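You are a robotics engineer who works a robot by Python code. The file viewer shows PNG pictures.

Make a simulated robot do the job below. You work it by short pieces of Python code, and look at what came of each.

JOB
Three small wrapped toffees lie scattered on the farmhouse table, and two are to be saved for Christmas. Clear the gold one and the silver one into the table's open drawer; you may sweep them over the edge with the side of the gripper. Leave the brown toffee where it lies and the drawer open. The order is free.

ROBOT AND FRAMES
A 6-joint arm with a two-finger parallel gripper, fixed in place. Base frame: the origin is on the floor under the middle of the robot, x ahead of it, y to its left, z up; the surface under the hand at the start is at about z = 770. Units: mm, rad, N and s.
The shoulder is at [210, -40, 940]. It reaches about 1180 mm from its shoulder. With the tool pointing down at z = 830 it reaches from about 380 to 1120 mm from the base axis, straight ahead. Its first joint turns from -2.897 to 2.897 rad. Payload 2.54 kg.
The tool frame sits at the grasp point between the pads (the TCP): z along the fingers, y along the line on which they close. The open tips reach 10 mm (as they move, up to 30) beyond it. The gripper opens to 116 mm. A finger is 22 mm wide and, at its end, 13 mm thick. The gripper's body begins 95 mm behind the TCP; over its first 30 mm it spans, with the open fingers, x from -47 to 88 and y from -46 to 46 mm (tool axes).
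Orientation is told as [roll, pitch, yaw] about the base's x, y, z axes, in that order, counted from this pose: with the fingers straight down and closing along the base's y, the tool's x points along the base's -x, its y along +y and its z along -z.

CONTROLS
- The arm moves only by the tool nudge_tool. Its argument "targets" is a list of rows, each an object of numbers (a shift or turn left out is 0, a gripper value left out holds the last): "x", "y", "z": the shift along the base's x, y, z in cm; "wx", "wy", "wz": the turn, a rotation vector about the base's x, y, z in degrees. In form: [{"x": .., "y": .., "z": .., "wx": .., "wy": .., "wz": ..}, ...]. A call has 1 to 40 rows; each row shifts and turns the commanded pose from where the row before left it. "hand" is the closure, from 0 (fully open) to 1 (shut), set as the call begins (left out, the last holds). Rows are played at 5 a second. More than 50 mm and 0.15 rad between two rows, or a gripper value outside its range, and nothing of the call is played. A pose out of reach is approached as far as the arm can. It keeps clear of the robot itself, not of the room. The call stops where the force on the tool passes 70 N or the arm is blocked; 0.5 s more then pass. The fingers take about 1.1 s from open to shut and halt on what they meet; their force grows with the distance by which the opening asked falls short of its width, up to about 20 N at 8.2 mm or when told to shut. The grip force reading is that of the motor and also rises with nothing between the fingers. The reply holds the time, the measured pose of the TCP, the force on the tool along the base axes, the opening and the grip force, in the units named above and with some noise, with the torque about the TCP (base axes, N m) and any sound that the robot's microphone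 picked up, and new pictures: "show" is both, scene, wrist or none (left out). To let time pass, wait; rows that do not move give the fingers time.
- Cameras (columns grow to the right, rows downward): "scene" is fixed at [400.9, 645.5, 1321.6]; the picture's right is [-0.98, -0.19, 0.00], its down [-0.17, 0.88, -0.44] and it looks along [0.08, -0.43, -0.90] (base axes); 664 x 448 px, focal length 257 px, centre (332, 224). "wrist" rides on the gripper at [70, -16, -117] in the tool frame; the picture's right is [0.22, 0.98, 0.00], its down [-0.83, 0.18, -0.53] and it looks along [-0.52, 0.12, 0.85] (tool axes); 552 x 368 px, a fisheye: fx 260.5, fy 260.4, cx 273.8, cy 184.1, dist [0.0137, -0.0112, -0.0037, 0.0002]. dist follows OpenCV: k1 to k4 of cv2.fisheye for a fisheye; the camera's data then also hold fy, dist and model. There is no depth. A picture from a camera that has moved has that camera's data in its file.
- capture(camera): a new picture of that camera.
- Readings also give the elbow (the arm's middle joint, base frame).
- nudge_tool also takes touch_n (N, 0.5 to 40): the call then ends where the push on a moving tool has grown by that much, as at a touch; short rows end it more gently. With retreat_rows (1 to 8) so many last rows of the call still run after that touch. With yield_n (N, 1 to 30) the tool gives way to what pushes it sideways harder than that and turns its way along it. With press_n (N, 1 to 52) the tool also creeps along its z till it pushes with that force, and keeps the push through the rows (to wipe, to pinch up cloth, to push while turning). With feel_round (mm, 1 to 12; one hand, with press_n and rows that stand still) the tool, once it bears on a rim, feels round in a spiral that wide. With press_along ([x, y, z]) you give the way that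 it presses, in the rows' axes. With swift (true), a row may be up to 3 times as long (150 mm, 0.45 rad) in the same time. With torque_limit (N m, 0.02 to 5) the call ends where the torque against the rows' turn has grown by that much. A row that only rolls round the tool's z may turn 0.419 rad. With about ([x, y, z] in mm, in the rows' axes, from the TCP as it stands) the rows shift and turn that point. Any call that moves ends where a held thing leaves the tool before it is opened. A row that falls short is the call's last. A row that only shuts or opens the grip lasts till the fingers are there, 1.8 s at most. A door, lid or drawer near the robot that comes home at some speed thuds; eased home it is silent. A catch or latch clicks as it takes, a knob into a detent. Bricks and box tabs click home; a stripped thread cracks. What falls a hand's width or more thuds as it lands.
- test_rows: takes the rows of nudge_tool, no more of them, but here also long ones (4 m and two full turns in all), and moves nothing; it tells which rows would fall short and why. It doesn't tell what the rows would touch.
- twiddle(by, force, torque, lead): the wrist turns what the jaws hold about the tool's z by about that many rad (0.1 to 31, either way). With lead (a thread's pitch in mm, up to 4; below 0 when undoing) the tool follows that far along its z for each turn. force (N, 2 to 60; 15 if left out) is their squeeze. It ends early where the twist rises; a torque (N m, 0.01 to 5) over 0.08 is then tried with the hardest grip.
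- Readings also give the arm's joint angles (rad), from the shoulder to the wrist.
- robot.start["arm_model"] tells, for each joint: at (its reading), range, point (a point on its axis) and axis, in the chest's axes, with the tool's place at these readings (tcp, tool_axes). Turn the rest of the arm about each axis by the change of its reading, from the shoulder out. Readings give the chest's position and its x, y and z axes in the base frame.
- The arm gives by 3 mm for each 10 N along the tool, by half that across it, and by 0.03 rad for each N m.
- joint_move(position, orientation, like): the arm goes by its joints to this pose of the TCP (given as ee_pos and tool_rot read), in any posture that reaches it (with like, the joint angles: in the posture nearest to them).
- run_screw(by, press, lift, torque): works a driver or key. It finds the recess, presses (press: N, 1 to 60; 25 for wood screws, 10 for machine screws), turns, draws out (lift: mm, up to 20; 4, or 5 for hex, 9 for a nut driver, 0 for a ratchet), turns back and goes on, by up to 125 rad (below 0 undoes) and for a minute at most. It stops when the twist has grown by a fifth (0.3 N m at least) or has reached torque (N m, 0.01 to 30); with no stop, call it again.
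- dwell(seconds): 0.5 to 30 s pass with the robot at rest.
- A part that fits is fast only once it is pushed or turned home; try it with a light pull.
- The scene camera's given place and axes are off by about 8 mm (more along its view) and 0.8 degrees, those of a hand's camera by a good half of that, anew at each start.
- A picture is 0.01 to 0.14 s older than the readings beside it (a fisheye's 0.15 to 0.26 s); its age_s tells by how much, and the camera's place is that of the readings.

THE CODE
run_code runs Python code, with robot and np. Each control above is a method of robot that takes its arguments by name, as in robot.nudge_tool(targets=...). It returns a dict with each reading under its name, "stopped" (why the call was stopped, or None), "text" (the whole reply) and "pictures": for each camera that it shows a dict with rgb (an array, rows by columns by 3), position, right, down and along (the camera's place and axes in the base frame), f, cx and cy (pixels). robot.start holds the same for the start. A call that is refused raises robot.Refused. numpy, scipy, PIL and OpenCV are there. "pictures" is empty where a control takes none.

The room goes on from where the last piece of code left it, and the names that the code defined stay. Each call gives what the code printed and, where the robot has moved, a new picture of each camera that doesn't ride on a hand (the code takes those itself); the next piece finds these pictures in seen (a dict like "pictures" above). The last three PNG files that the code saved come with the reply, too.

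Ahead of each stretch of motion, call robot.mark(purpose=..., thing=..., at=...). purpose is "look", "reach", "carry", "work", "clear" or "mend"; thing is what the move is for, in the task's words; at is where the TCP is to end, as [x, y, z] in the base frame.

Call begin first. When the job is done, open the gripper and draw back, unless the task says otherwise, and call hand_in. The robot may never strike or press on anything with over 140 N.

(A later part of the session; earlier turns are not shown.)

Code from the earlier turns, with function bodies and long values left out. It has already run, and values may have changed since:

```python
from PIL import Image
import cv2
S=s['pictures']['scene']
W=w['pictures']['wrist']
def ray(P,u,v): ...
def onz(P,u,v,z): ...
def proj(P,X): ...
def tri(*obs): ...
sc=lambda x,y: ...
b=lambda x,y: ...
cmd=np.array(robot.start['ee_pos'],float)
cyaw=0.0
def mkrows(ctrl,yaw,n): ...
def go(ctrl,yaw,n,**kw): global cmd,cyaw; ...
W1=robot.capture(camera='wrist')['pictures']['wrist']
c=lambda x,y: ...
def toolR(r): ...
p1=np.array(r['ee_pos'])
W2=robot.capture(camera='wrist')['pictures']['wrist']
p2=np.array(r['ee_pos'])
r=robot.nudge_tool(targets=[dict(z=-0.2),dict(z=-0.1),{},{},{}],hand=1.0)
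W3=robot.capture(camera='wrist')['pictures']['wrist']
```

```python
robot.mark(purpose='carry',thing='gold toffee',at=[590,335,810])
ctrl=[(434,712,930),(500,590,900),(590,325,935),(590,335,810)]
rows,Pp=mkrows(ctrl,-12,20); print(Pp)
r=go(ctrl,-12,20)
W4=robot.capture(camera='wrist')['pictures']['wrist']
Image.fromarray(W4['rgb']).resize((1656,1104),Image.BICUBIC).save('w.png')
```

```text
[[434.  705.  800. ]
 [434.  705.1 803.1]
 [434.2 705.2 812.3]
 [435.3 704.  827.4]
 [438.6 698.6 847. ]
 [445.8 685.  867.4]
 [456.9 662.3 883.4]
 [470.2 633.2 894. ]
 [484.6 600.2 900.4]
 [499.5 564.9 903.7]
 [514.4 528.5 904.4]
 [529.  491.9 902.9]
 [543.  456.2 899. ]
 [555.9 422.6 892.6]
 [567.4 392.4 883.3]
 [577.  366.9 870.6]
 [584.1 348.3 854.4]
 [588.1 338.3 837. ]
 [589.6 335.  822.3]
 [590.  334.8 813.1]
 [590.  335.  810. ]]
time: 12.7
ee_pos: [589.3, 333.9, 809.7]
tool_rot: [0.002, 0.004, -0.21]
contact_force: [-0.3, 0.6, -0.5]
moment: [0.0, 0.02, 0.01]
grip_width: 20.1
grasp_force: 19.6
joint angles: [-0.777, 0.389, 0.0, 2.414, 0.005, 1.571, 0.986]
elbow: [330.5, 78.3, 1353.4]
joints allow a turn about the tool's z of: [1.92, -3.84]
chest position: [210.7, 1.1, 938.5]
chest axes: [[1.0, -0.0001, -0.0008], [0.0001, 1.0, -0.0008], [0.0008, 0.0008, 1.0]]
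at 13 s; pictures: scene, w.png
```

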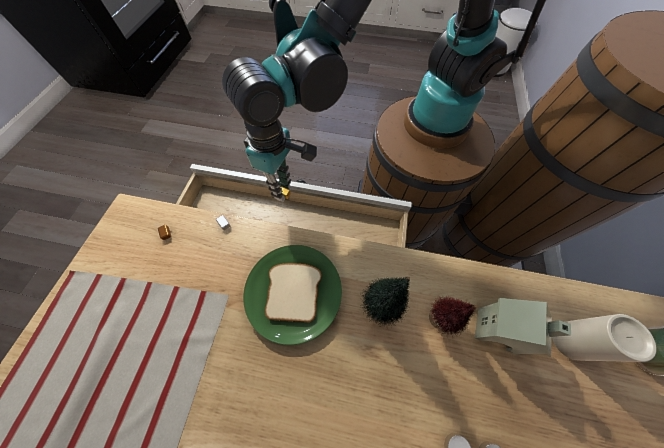

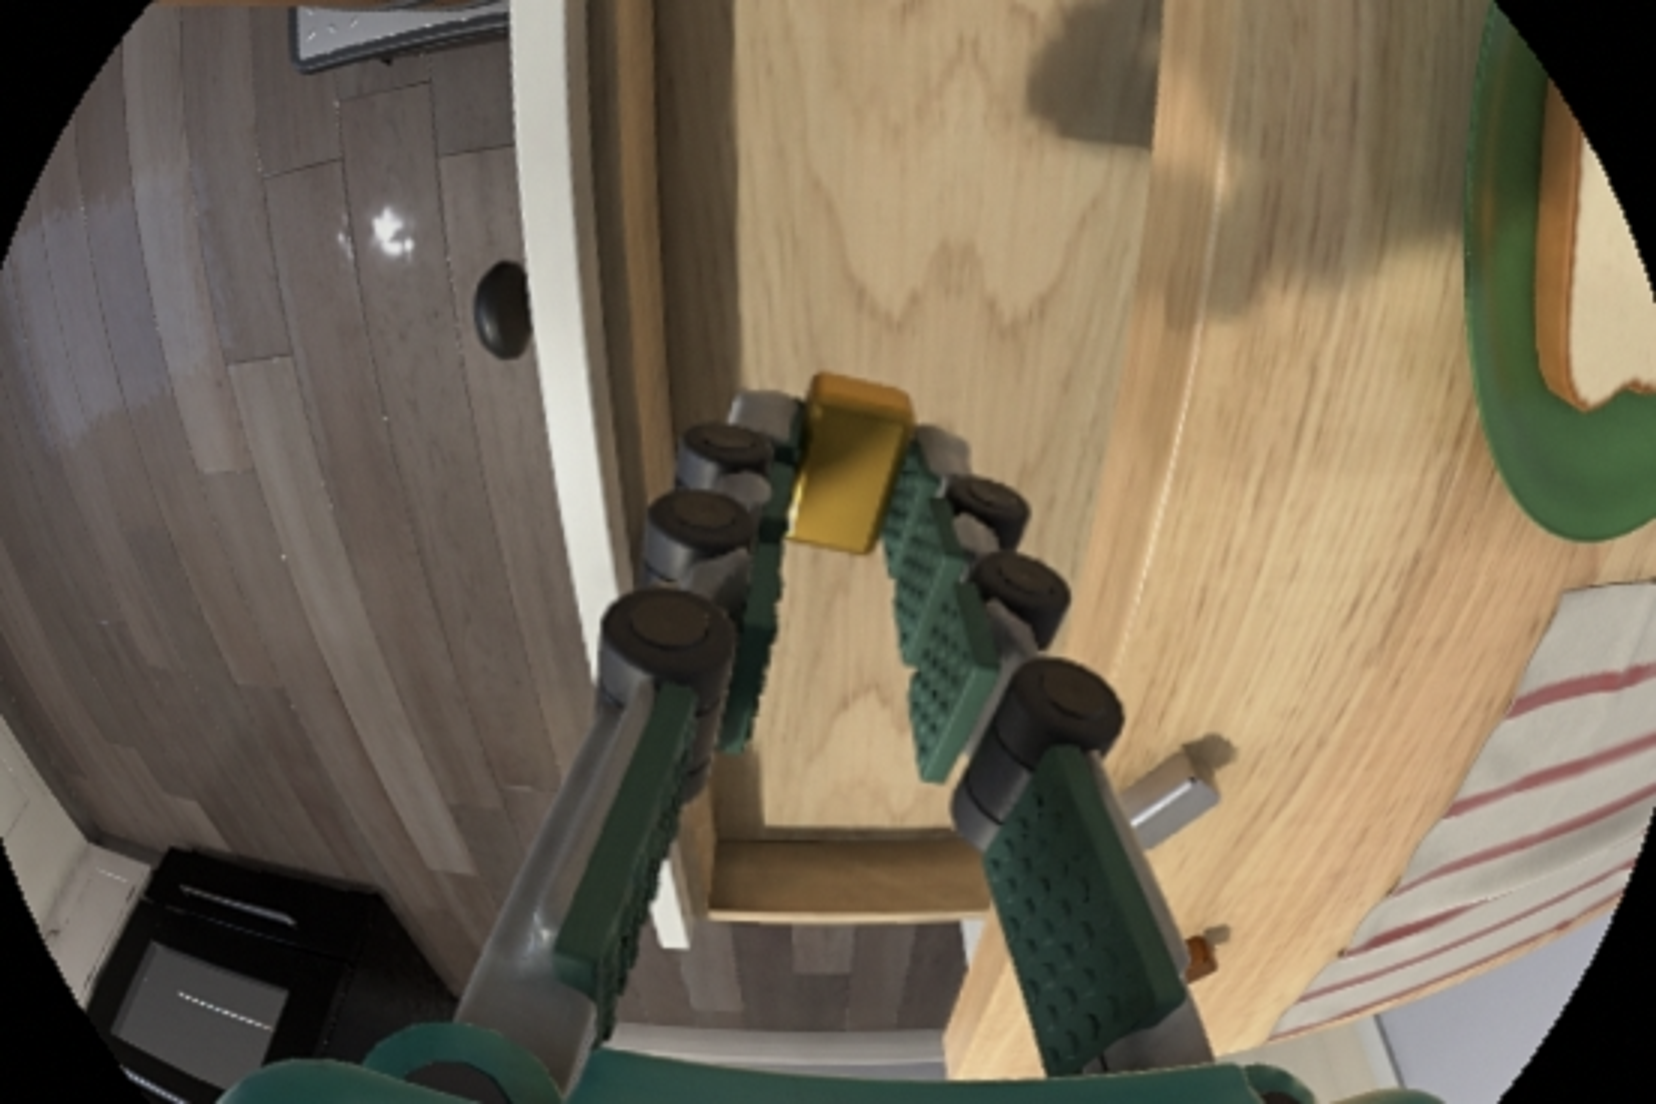

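```python
def ortho(P,z,x0,x1,y0,y1,s=2):
    xs=np.arange(x0,x1,1/s); ys=np.arange(y0,y1,1/s)
    X,Y=np.meshgrid(xs,ys); D=np.stack([X,Y,np.full_like(X,z)],-1)-P['position']
    cx,cy,cz=D@P['right'],D@P['down'],D@P['along']
    if P.get('model')=='fisheye':
        rr=np.hypot(cx,cy); th=np.arctan2(rr,cz); k=P['dist']; t=th*(1+k[0]*th**2+k[1]*th**4+k[2]*th**6+k[3]*th**8)
        u,v=P['cx']+P['f']*t*cx/rr,P['cy']+P['fy']*t*cy/rr
    else: u,v=P['cx']+P['f']*cx/cz,P['cy']+P['f']*cy/cz
    return cv2.remap(P['rgb'],u.astype(np.float32),v.astype(np.float32),cv2.INTER_CUBIC)
print('floor corner',tri((S,*sc(362,226)),(W4,*c(716,841))),tri((W,*b(458,697)),(W4,*c(716,841))))
print('wall top corner',tri((S,*sc(328,175)),(W4,*c(708,912))))
print('front',tri((S,*sc(303,137)),(W4,*c(688,947))))
for p in [(1225,170),(1190,400),(1130,630)]: print('edge',onz(W4,*c(*p),770))
for p in [(1155,130),(1120,420)]: print('edge low',onz(W4,*c(*p),735))
for p in [(570,100),(600,400)]: print('front in',onz(W4,*c(*p),720))
for p in [(655,100),(668,400)]: print('wall in',onz(W4,*c(*p),700))
def hp(im):
    g=cv2.cvtColor(im,cv2.COLOR_RGB2GRAY).astype(np.float32); return cv2.GaussianBlur(g,(0,0),1.5)-cv2.GaussianBlur(g,(0,0),8)
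for z in range(610,680,5):
    A=hp(ortho(W,z,440,640,290,430,1)); B=hp(ortho(W4,z,470,600,310,390,1))
    m=cv2.matchTemplate(A,B,cv2.TM_CCOEFF_NORMED); _,mx,_,l=cv2.minMaxLoc(m); print(z,round(mx,2),l[0]-30,l[1]-20)
print('silver',[onz(W4,*c(*p),784) for p in [(1199,779),(1221,799),(1133,824),(1148,849)]])
Image.fromarray(np.hstack([ortho(P,784,660,760,380,480,5) for P in (S,W,W4)])).save('o.png')
S4=robot.capture(camera='scene')['pictures']['scene']
Image.fromarray(S4['rgb'][40:260,170:390]).resize((1100,1100),Image.BICUBIC).save('sc.png')
print(robot.test_rows(targets=[dict(z=-14)])['text'])
```

```text
floor corner (array([881.3, 273.3, 662. ]), [2.6, 2.6]) (array([874.8, 275.6, 664.1]), [0.3, 0.3])
wall top corner (array([877.9, 273.1, 712.6]), [3.3, 3.3])
front (array([890.1, 261.8, 728.7]), [4.4, 4.4])
edge [523.3 418.9 770. ]
edge [577.3 419.1 770. ]
edge [644.1 417.8 770. ]
edge low [516.8 416.4 735. ]
edge low [597.3 417.2 735. ]
front in [511.9 268.  720. ]
front in [598.2 269.1 720. ]
wall in [513.5 286.8 700. ]
wall in [606.3 285.3 700. ]
610 0.17 28 -10
615 0.16 26 -8
620 0.14 23 -7
625 0.14 19 -6
630 0.14 16 -5
635 0.14 -18 9
640 0.14 -21 9
645 0.14 -24 10
650 0.12 5 13
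655 0.12 -1 0
660 0.12 -5 0
665 0.13 -9 1
670 0.13 -12 2
675 0.13 -16 3
silver [array([692.7, 450.1, 784. ]), array([704.1, 462.6, 784. ]), array([712.4, 433. , 784. ]), array([727.5, 443.1, 784. ])]
every row is in reach
at 13 s; pictures: scene, o.png, sc.png
```

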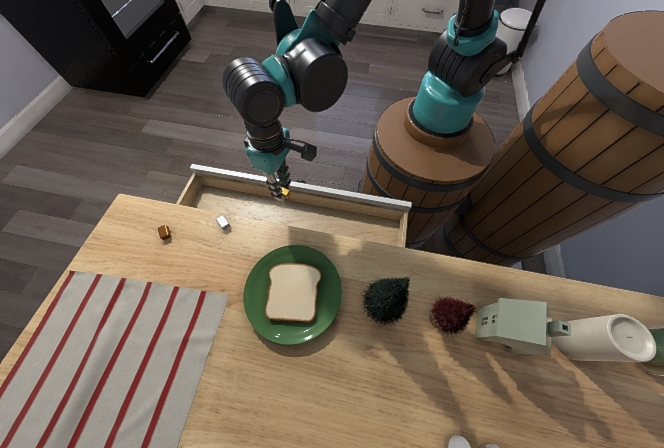

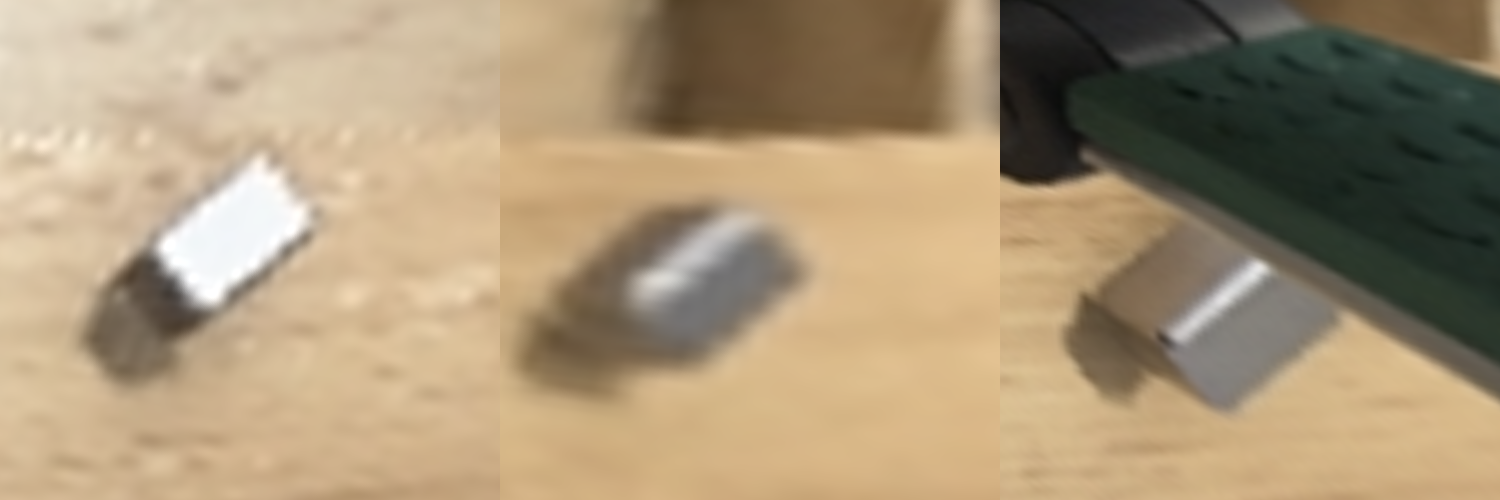

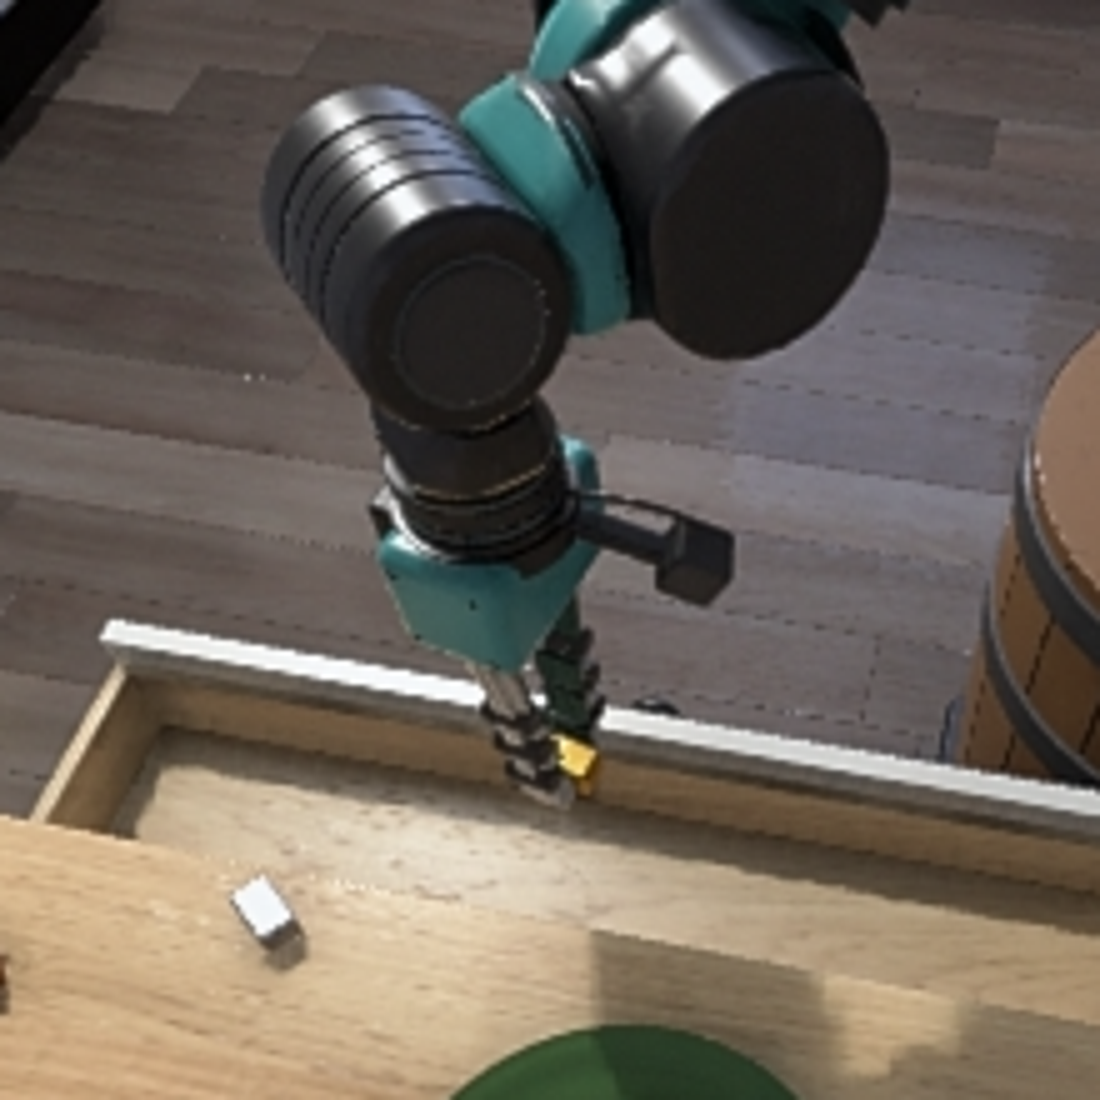

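```python
robot.mark(purpose='carry',thing='gold toffee',at=[590,342,688])
r=go([(590,342,704)],-12,7)
r=go([(590,342,676)],-12,7,touch_n=3)
W5=robot.capture(camera='wrist')['pictures']['wrist']
Image.fromarray(W5['rgb']).resize((1656,1104),Image.BICUBIC).save('w.png')
```

```text
time: 14.4
ee_pos: [589.5, 339.9, 706.0]
tool_rot: [0.002, 0.004, -0.212]
contact_force: [-0.3, 0.9, 0.0]
moment: [0.01, 0.03, 0.02]
grip_width: 20.1
grasp_force: 20.0
joint angles: [-0.784, 0.614, 0.0, 2.67, 0.005, 1.569, 0.995]
elbow: [393.8, 140.1, 1301.8]
joints allow a turn about the tool's z of: [1.92, -4.014]
chest position: [210.8, 1.2, 938.5]
chest axes: [[1.0, 0.0, -0.0008], [0.0, 1.0, -0.0009], [0.0008, 0.0009, 1.0]]
time: 16.6
ee_pos: [589.8, 341.3, 678.8]
tool_rot: [0.002, 0.004, -0.212]
contact_force: [0.4, 0.9, 0.3]
moment: [-0.03, 0.01, 0.04]
grip_width: 20.1
grasp_force: 20.0
joint angles: [-0.785, 0.675, 0.0, 2.731, 0.005, 1.569, 0.995]
elbow: [409.4, 157.3, 1288.9]
joints allow a turn about the tool's z of: [1.92, -4.014]
chest position: [210.7, 1.2, 938.5]
chest axes: [[1.0, 0.0, -0.0008], [0.0, 1.0, -0.001], [0.0008, 0.001, 1.0]]
stopped in row 7: the force on the tool changed by as much as was asked; the commanded pose now lies on the row's line, as far along as the tool got
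at 17 s; pictures: scene, w.png
```

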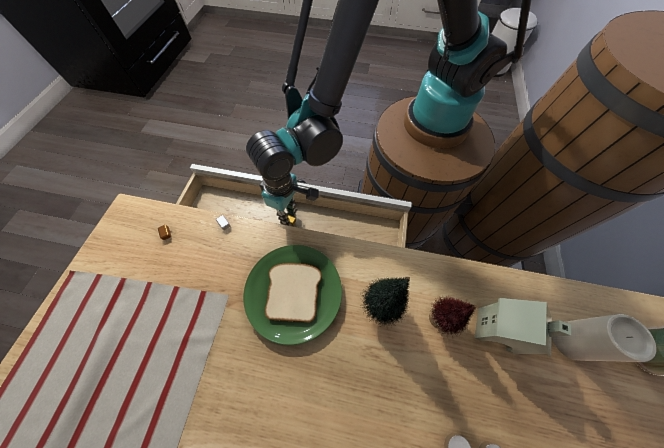

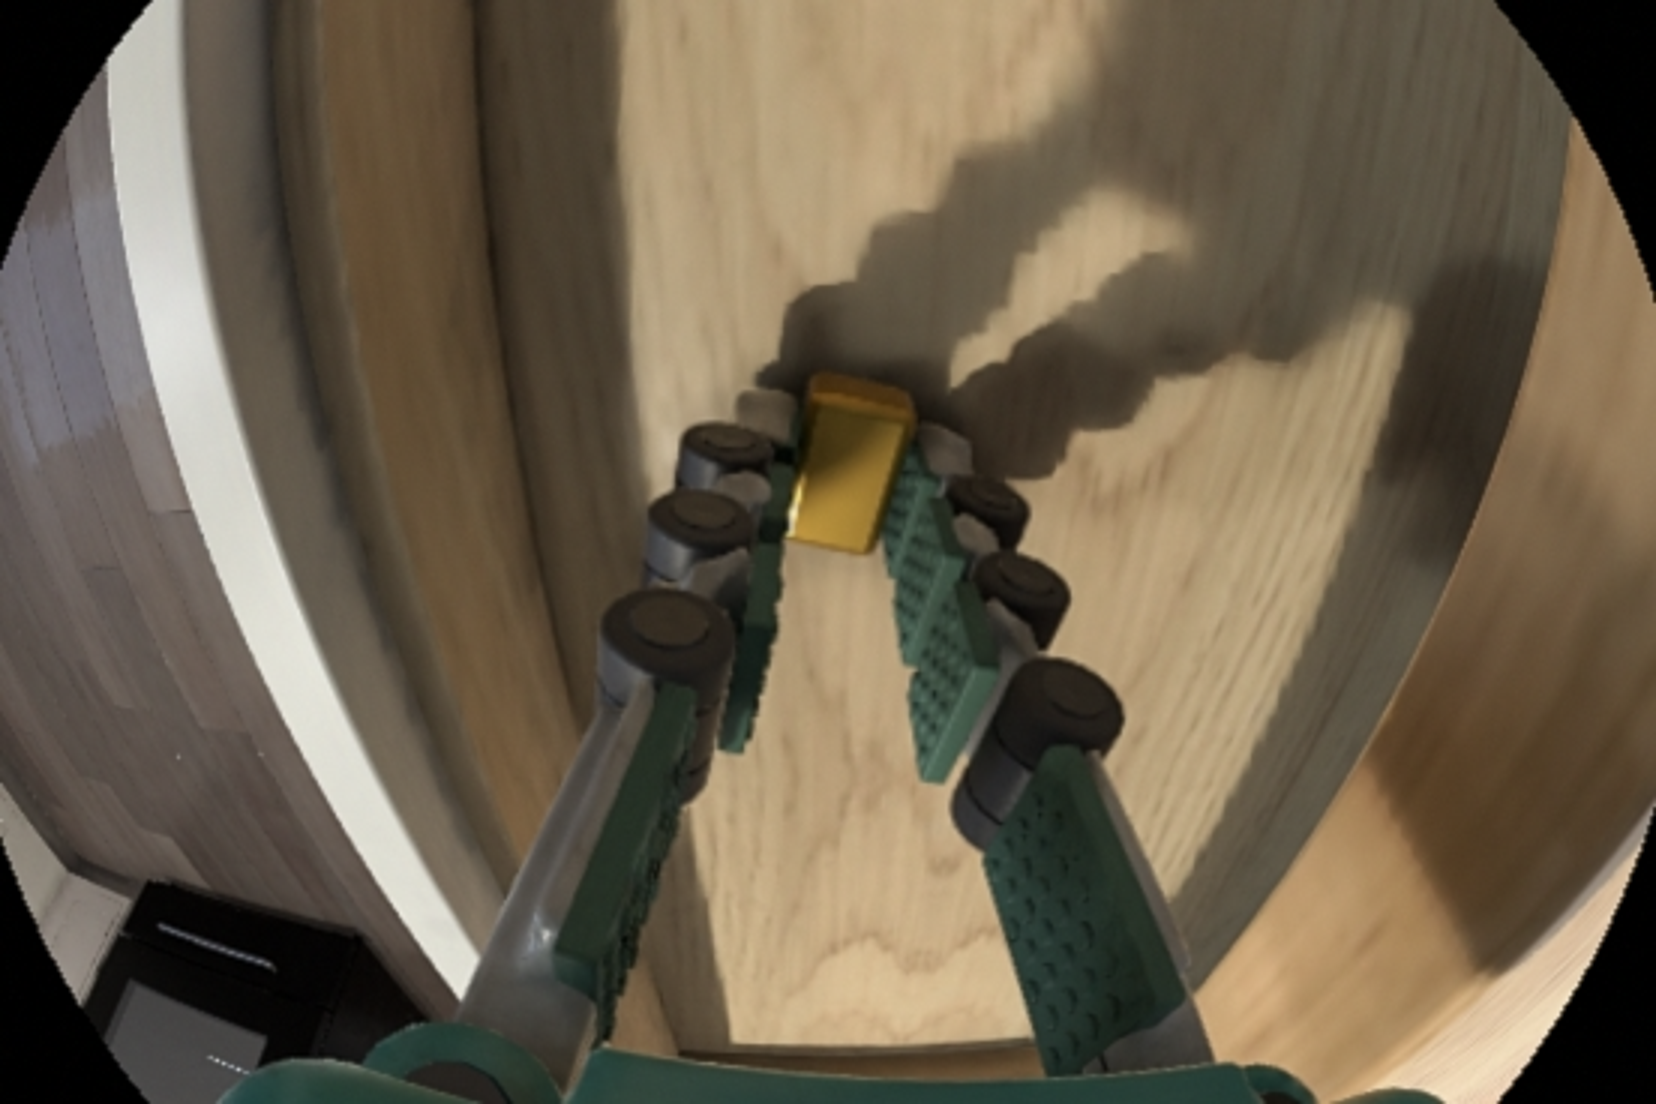

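```python
robot.mark(purpose='clear',thing='gold toffee',at=[590,341,680])
r=robot.nudge_tool(targets=[{},dict(z=0.1)],hand=0.62); cmd[2]+=1
print(r['grip_width'],r['stopped'],r['contact_force'])
assert r['grip_width']>35
robot.mark(purpose='reach',thing='silver toffee',at=[705,436,800])
ctrl=[(590,341,850),(600,335,880),(705,436,900),(705,436,835)]
rows,Pp=mkrows(ctrl,-40,14); print(Pp)
r=go(ctrl,-40,14)
W6=robot.capture(camera='wrist')['pictures']['wrist']
Image.fromarray(W6['rgb']).resize((1656,1104),Image.BICUBIC).save('w.png')
```

```text
43.9 None [0.4, 0.5, -0.3]
[[589.8 341.3 679.8]
 [589.8 341.3 683.8]
 [589.9 341.3 695.7]
 [590.1 341.2 714.8]
 [590.8 341.3 740.1]
 [592.8 341.9 770.4]
 [597.7 344.5 803.8]
 [608.8 352.1 836.7]
 [628.7 367.6 861.4]
 [652.9 388.2 872.5]
 [675.4 408.4 872.4]
 [692.9 424.5 863.9]
 [702.4 433.5 850.3]
 [704.8 435.8 839. ]
 [705.  436.  835. ]]
time: 20.9
ee_pos: [705.2, 438.2, 834.9]
tool_rot: [0.004, -0.002, -0.694]
contact_force: [-0.3, 0.2, 0.1]
moment: [0.0, -0.04, -0.02]
grip_width: 43.9
grasp_force: 0.1
joint angles: [-0.768, 0.62, 0.0, 2.166, -0.002, 1.566, 1.461]
elbow: [396.0, 137.7, 1303.2]
joints allow a turn about the tool's z of: [1.396, -4.363]
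chest position: [210.8, 1.4, 938.5]
chest axes: [[1.0, 0.0, -0.0009], [0.0, 1.0, -0.0012], [0.0009, 0.0012, 1.0]]
at 21 s; pictures: scene, w.png
```

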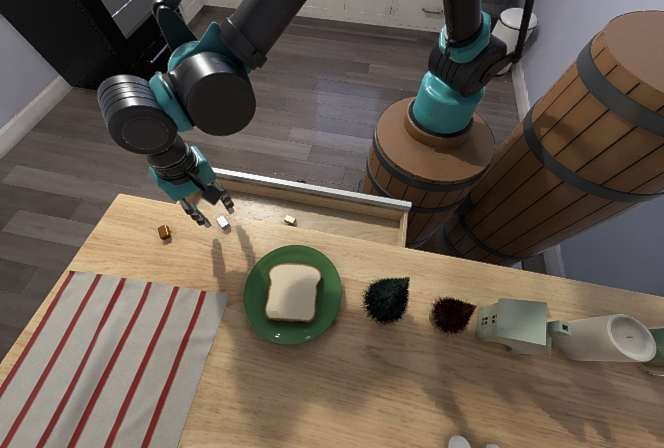

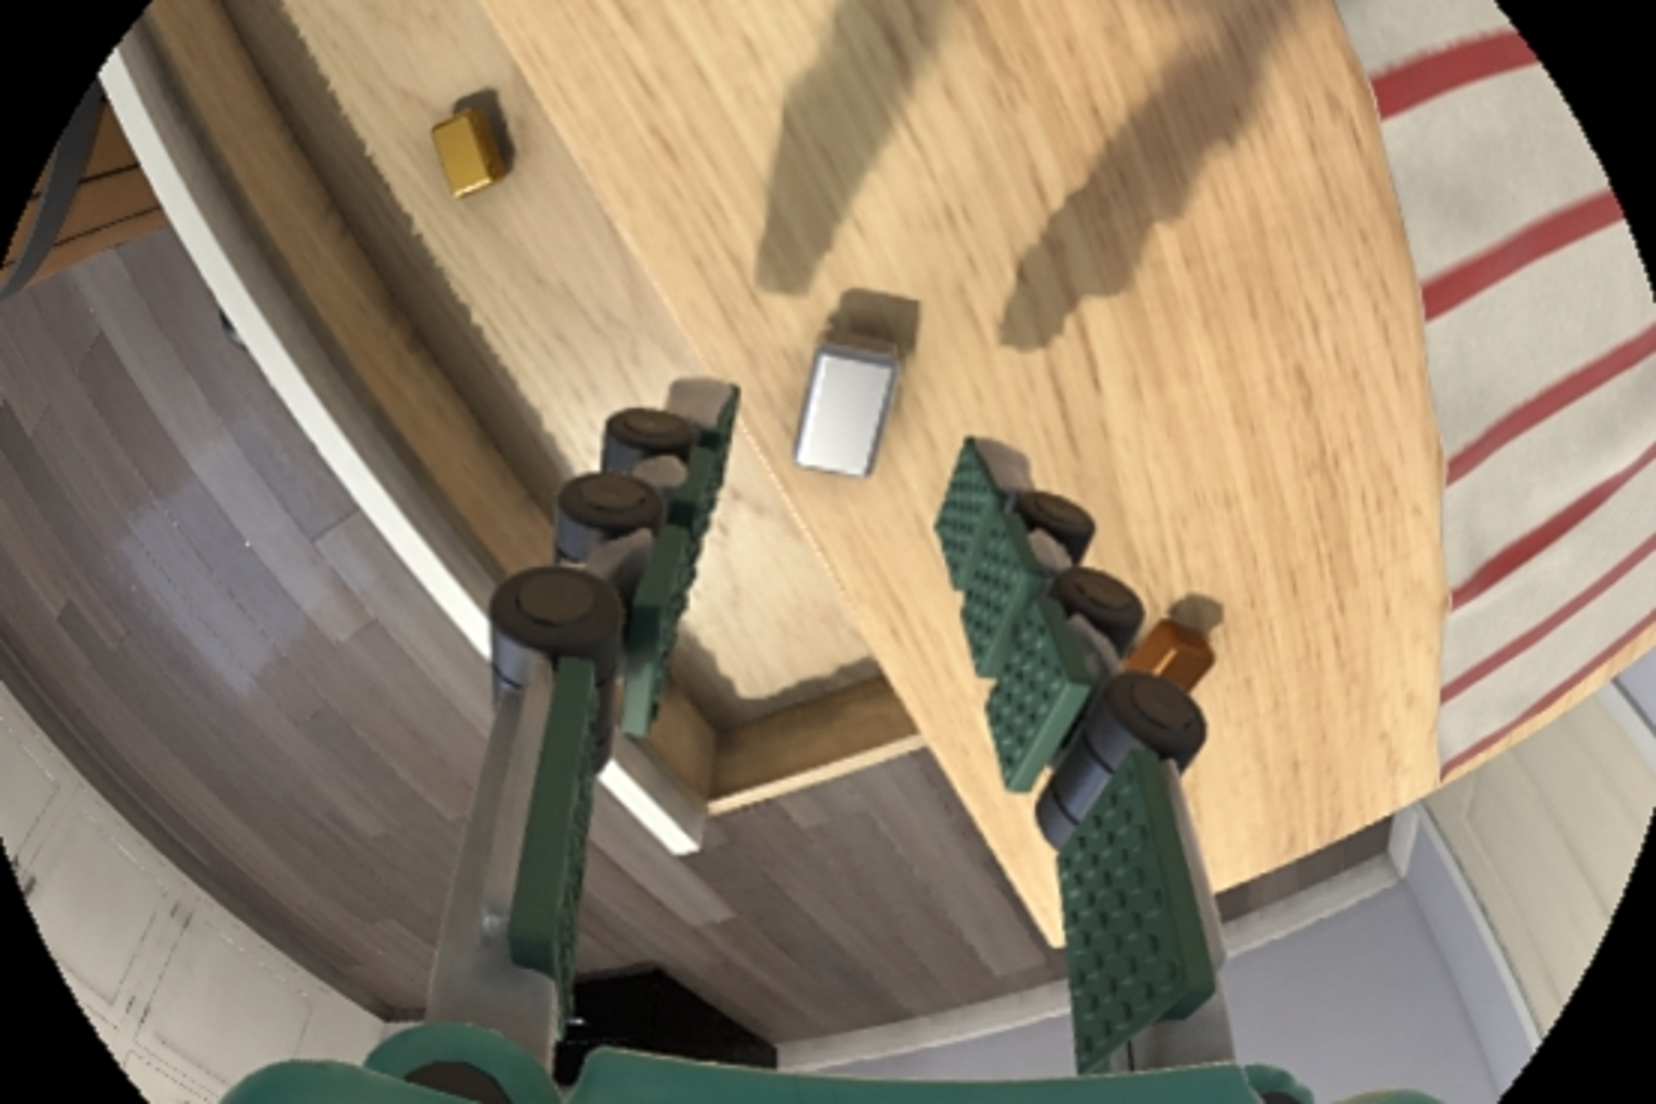

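```python
R6=toolR(r); p6=np.array(r['ee_pos'])
cs=np.array([onz(W6,*c(*p),784) for p in [(818,347),(898,357),(872,477),(794,465)]]); print(cs,cs.mean(0))
off=R6.T@(cs.mean(0)-p6); print(off)
tgt=cs.mean(0)-R6@np.array([5,4,0]); print(tgt)
assert np.linalg.norm(tgt[:2]-[705,437])<6
robot.mark(purpose='reach',thing='silver toffee',at=[float(tgt[0]),float(tgt[1]),800.5])
r=go([(tgt[0],tgt[1],800.5)],-40,5)
assert not r['stopped'] and abs(r['contact_force'][2])<4
r=robot.nudge_tool(targets=[{},{},{}],hand=1.0); print(r['text'])
W7=robot.capture(camera='wrist')['pictures']['wrist']
Image.fromarray(W7['rgb']).resize((1656,1104),Image.BICUBIC).save('w.png')
```

```text
[[686.  445.6 784. ]
 [696.2 460.6 784. ]
 [721.  442.2 784. ]
 [709.5 426.9 784. ]] [703.2 443.8 784. ]
[ 5.3  2.8 50.9]
[704.4 437.6 784. ]
time: 22.2
ee_pos: [703.2, 437.8, 799.8]
tool_rot: [0.004, -0.002, -0.692]
contact_force: [-0.2, -0.8, -0.1]
moment: [-0.02, -0.04, -0.03]
grip_width: 43.9
grasp_force: 0.0
joint angles: [-0.77, 0.665, 0.0, 2.238, -0.002, 1.566, 1.463]
elbow: [409.3, 151.9, 1290.1]
joints allow a turn about the tool's z of: [1.396, -4.363]
chest position: [210.8, 1.4, 938.5]
chest axes: [[1.0, 0.0, -0.0009], [0.0, 1.0, -0.0012], [0.0009, 0.0012, 1.0]]
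time: 23.6
ee_pos: [704.0, 438.1, 800.6]
tool_rot: [0.002, -0.003, -0.692]
contact_force: [-0.9, 0.3, -0.2]
mean force: [0.08, -0.01, -0.01]
moment: [-0.01, 0.0, -0.04]
grip_width: 20.1
grasp_force: 20.1
joint angles: [-0.77, 0.667, 0.0, 2.234, -0.002, 1.569, 1.461]
elbow: [407.8, 151.1, 1290.9]
joints allow a turn about the tool's z of: [1.396, -4.363]
chest position: [210.8, 1.4, 938.5]
chest axes: [[1.0, 0.0, -0.0009], [0.0, 1.0, -0.0012], [0.0009, 0.0012, 1.0]]
at 24 s; pictures: scene, w.png
```

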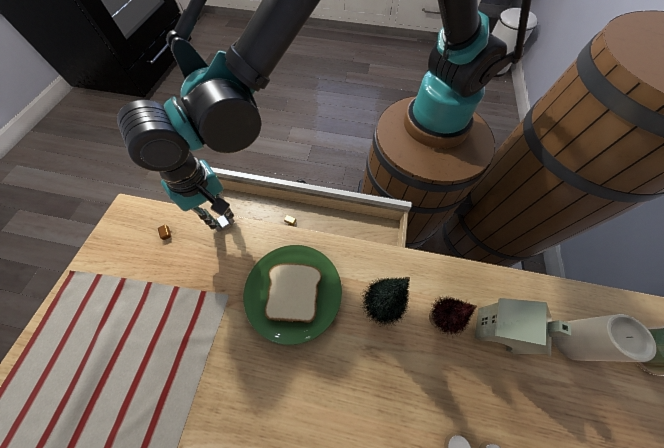

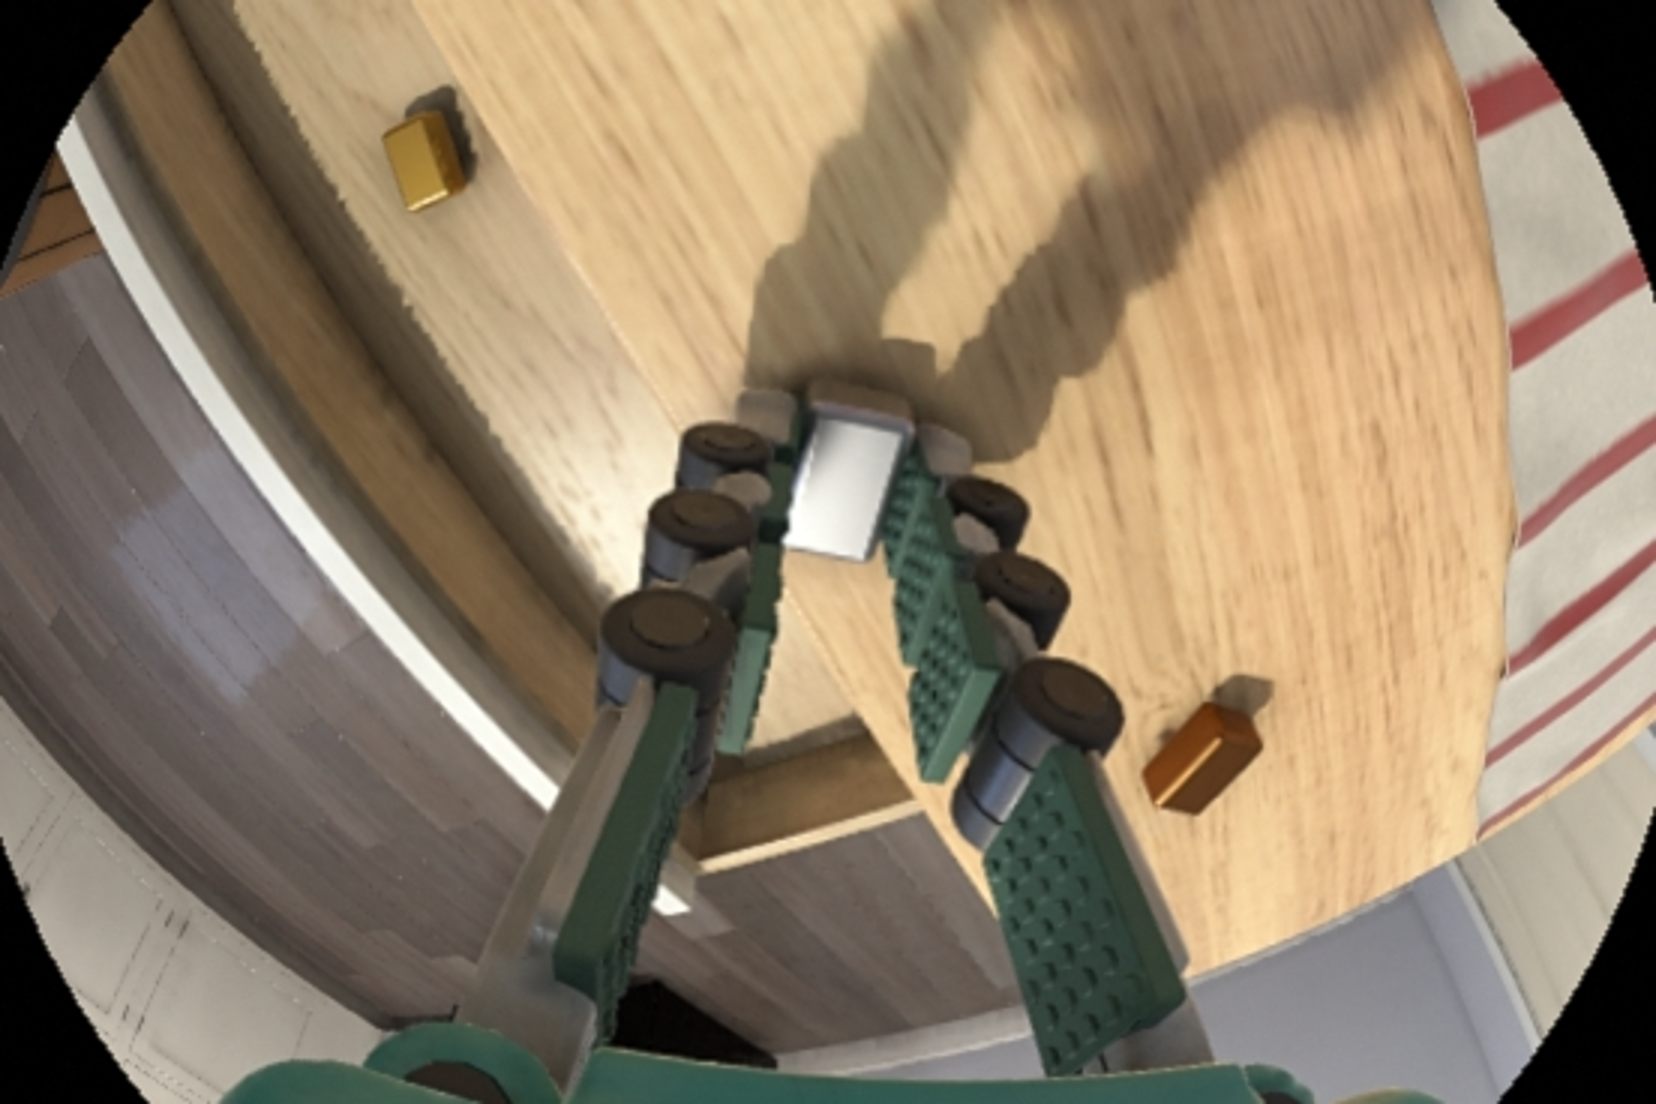

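```python
robot.mark(purpose='carry',thing='silver toffee',at=[690,342,679])
ctrl=[(704,438,860),(692,330,880),(690,340,810),(690,342,690)]
rows,Pp=mkrows(ctrl,-12,13); print(Pp)
r=go(ctrl,-12,13)
assert not r['stopped']
r=go([(690,342,677)],-12,3,touch_n=3)
W8=robot.capture(camera='wrist')['pictures']['wrist']
Image.fromarray(W8['rgb']).resize((1104,736),Image.BICUBIC).save('w.png')
```

```text
[[704.4 437.6 800.5]
 [704.4 437.4 804.2]
 [704.1 435.2 814.9]
 [702.9 426.3 829.9]
 [700.6 407.9 843.4]
 [697.2 381.4 846.9]
 [693.7 357.3 830.7]
 [691.7 345.8 802.4]
 [690.7 341.9 772.7]
 [690.2 341.1 745.3]
 [690.1 341.4 722.2]
 [690.  341.7 704.7]
 [690.  341.9 693.7]
 [690.  342.  690. ]]
time: 26.5
ee_pos: [690.6, 341.5, 690.4]
tool_rot: [0.002, -0.003, -0.211]
contact_force: [0.0, 0.0, -0.5]
moment: [-0.01, -0.02, -0.01]
grip_width: 20.1
grasp_force: 20.3
joint angles: [-0.672, 0.737, 0.0, 2.576, 0.0, 1.564, 0.881]
elbow: [444.3, 143.9, 1268.3]
joints allow a turn about the tool's z of: [2.094, -3.84]
chest position: [210.8, 1.2, 938.5]
chest axes: [[1.0, 0.0, -0.0009], [0.0, 1.0, -0.001], [0.0009, 0.001, 1.0]]
time: 28.0
ee_pos: [688.0, 341.4, 678.6]
tool_rot: [0.002, -0.003, -0.211]
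contact_force: [-0.3, -0.2, 0.4]
moment: [-0.05, 0.02, 0.0]
grip_width: 20.1
grasp_force: 19.6
joint angles: [-0.672, 0.759, 0.0, 2.601, 0.0, 1.566, 0.881]
elbow: [450.0, 153.3, 1262.2]
joints allow a turn about the tool's z of: [2.094, -3.84]
chest position: [210.8, 1.2, 938.5]
chest axes: [[1.0, 0.0, -0.0009], [0.0, 1.0, -0.001], [0.0009, 0.001, 1.0]]
stopped in row 3: the force on the tool changed by as much as was asked; the commanded pose now lies on the row's line, as far along as the tool got
at 28 s; pictures: scene, w.png
```

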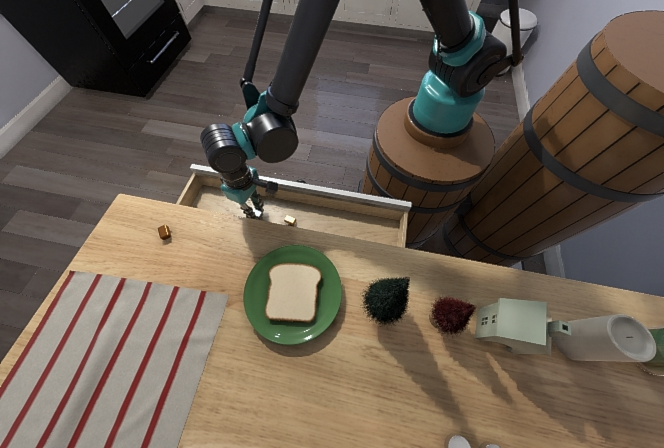

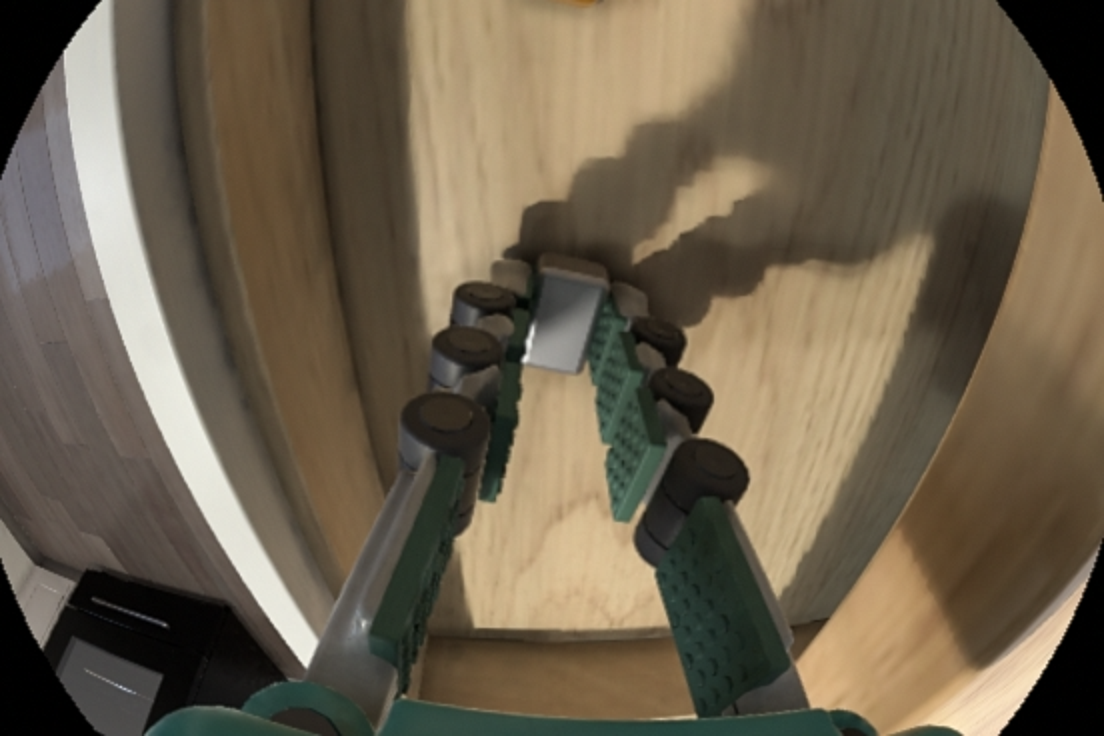

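```python
robot.mark(purpose='clear',thing='silver toffee',at=[688,341,950])
r=robot.nudge_tool(targets=[{},dict(z=0.1)],hand=0.62); cmd[2]+=1
assert r['grip_width']>35
r=go([(688,341,820)],cyaw,6)
assert not r['stopped']
r=go([(688,341,950)],cyaw,6,hand=0.0)
W9=robot.capture(camera='wrist')['pictures']['wrist']; S9=robot.capture(camera='scene')['pictures']['scene']
Image.fromarray(W9['rgb']).resize((1380,920),Image.BICUBIC).save('w.png')
Image.fromarray(np.vstack([S['rgb'][140:],S9['rgb'][140:]])).resize((1328,1232),Image.BICUBIC).save('cmp.png')
```

```text
time: 30.9
ee_pos: [689.0, 342.4, 819.7]
tool_rot: [0.001, -0.002, -0.211]
contact_force: [-0.6, 0.2, 0.0]
moment: [-0.01, -0.04, -0.01]
grip_width: 44.0
grasp_force: 0.1
joint angles: [-0.672, 0.51, 0.0, 2.3, 0.0, 1.566, 0.881]
elbow: [380.2, 95.7, 1329.1]
joints allow a turn about the tool's z of: [2.094, -3.84]
chest position: [210.8, 1.1, 938.5]
chest axes: [[1.0, 0.0, -0.0008], [0.0, 1.0, -0.0009], [0.0008, 0.0009, 1.0]]
time: 32.5
ee_pos: [688.0, 341.5, 948.5]
tool_rot: [-0.003, -0.001, -0.209]
contact_force: [0.1, -0.6, 0.3]
moment: [-0.01, -0.03, 0.02]
grip_width: 115.7
grasp_force: 0.0
joint angles: [-0.674, 0.346, 0.0, 1.997, 0.0, 1.573, 0.883]
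elbow: [326.4, 52.6, 1359.0]
joints allow a turn about the tool's z of: [2.094, -3.84]
chest position: [210.7, 1.0, 938.5]
chest axes: [[1.0, 0.0, -0.0008], [0.0, 1.0, -0.0008], [0.0008, 0.0008, 1.0]]
at 32 s; pictures: scene, w.png, cmp.png
```

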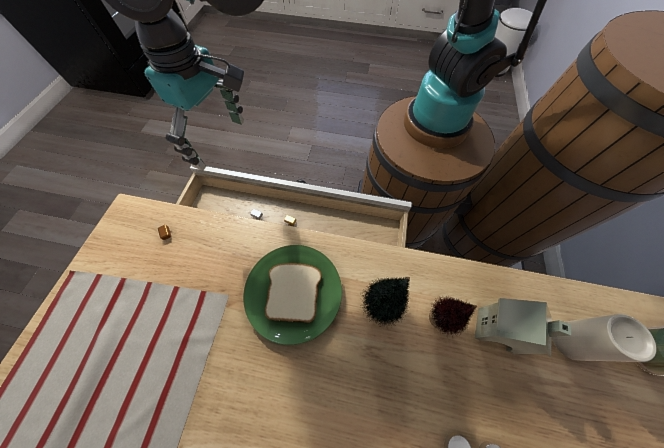

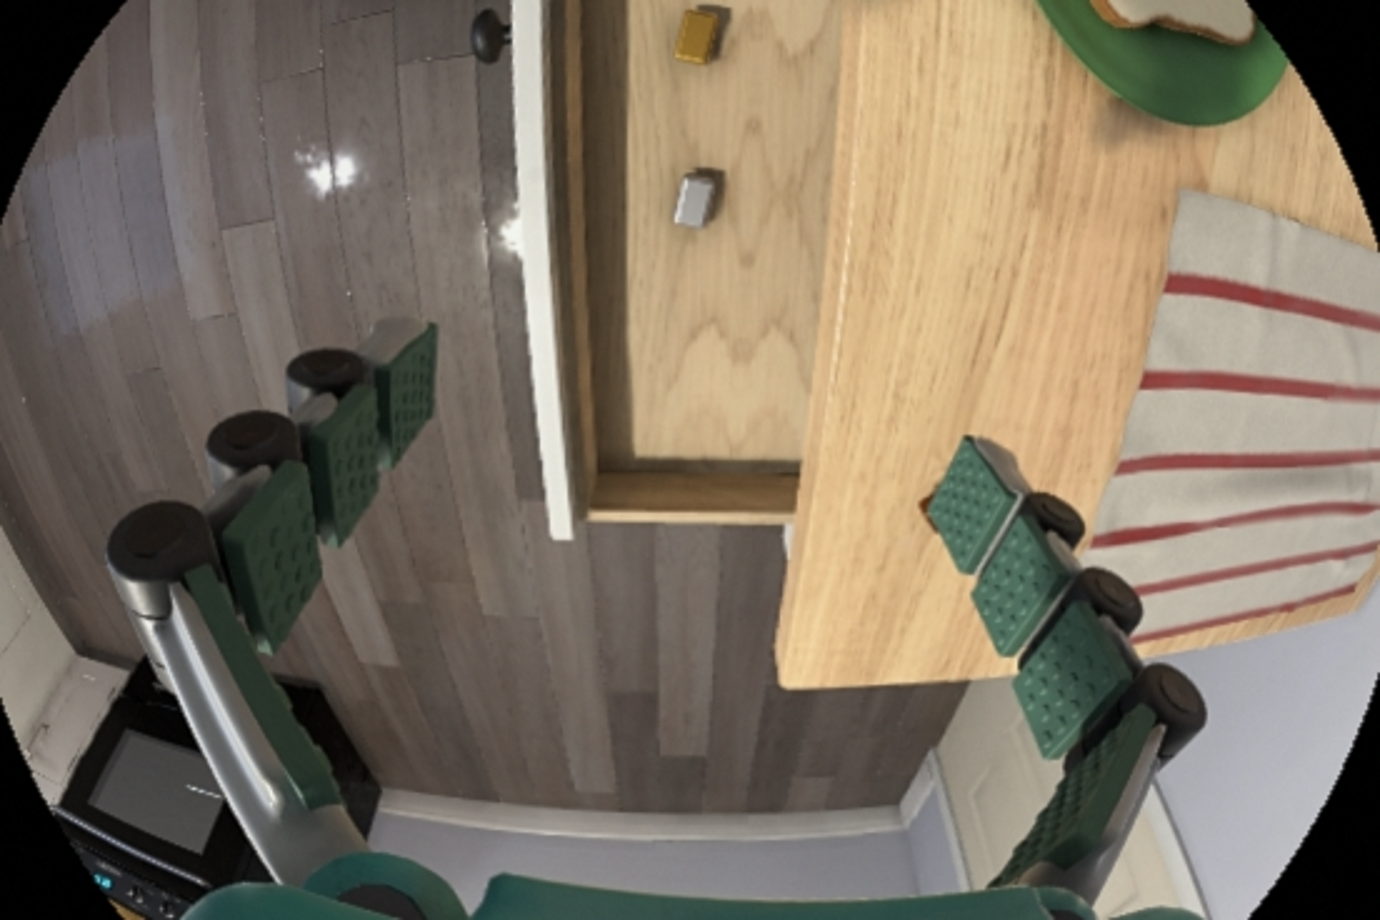

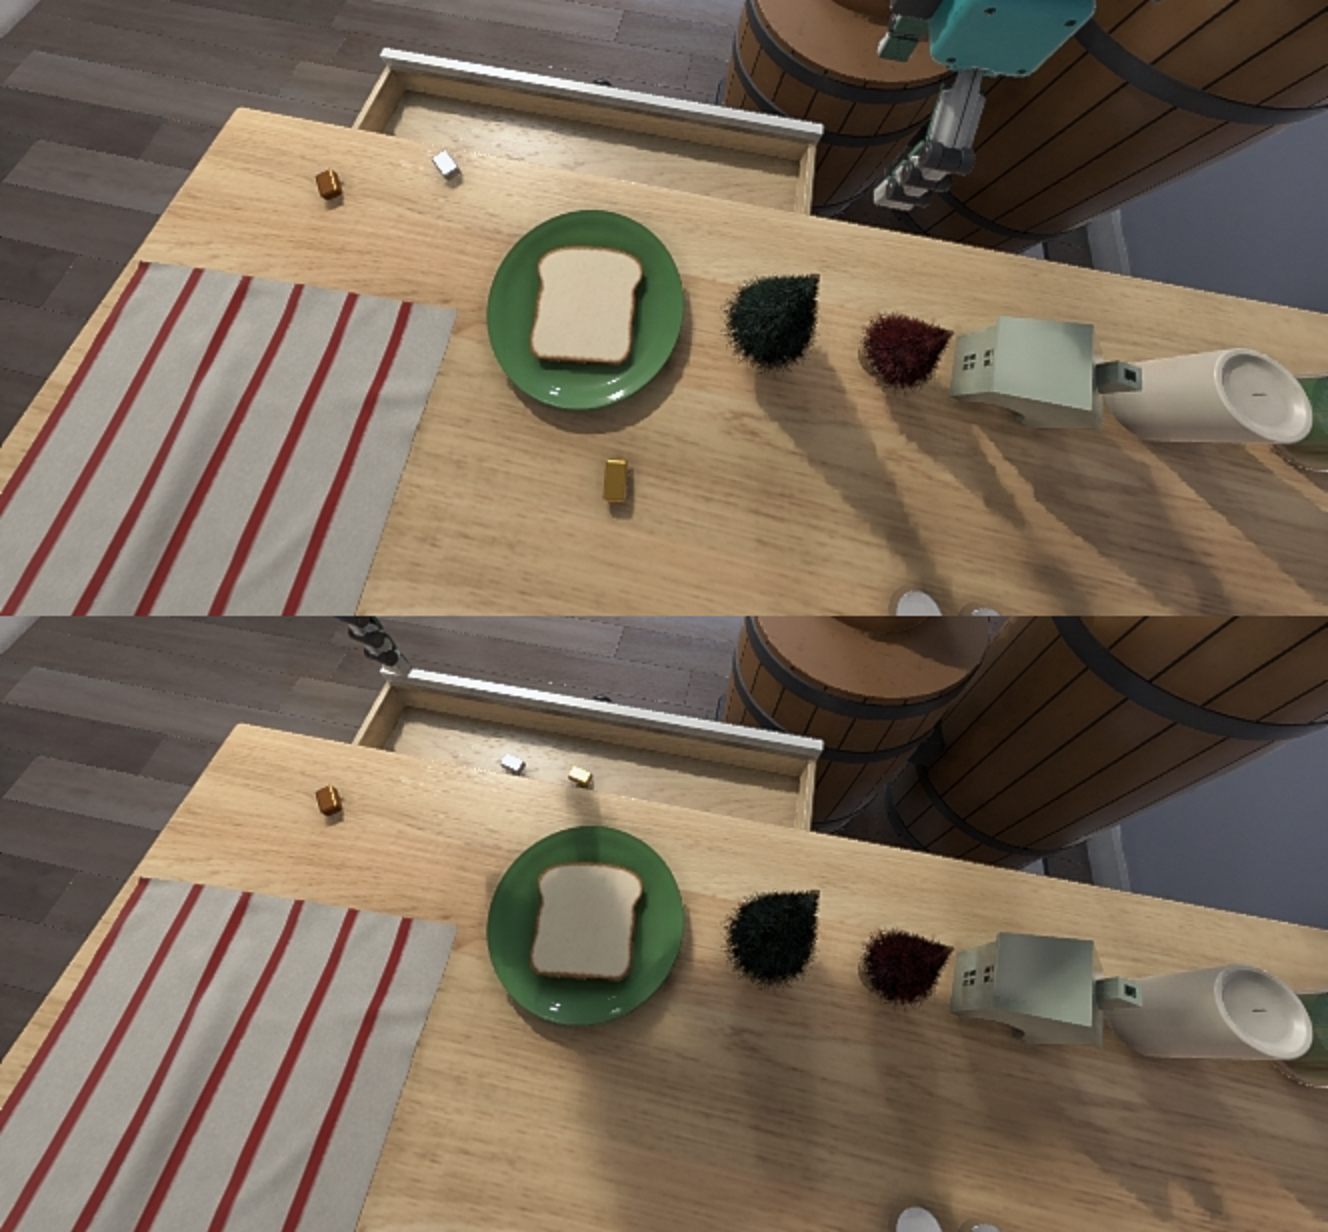

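Request:
hand_in()

```text
Handed in.
```

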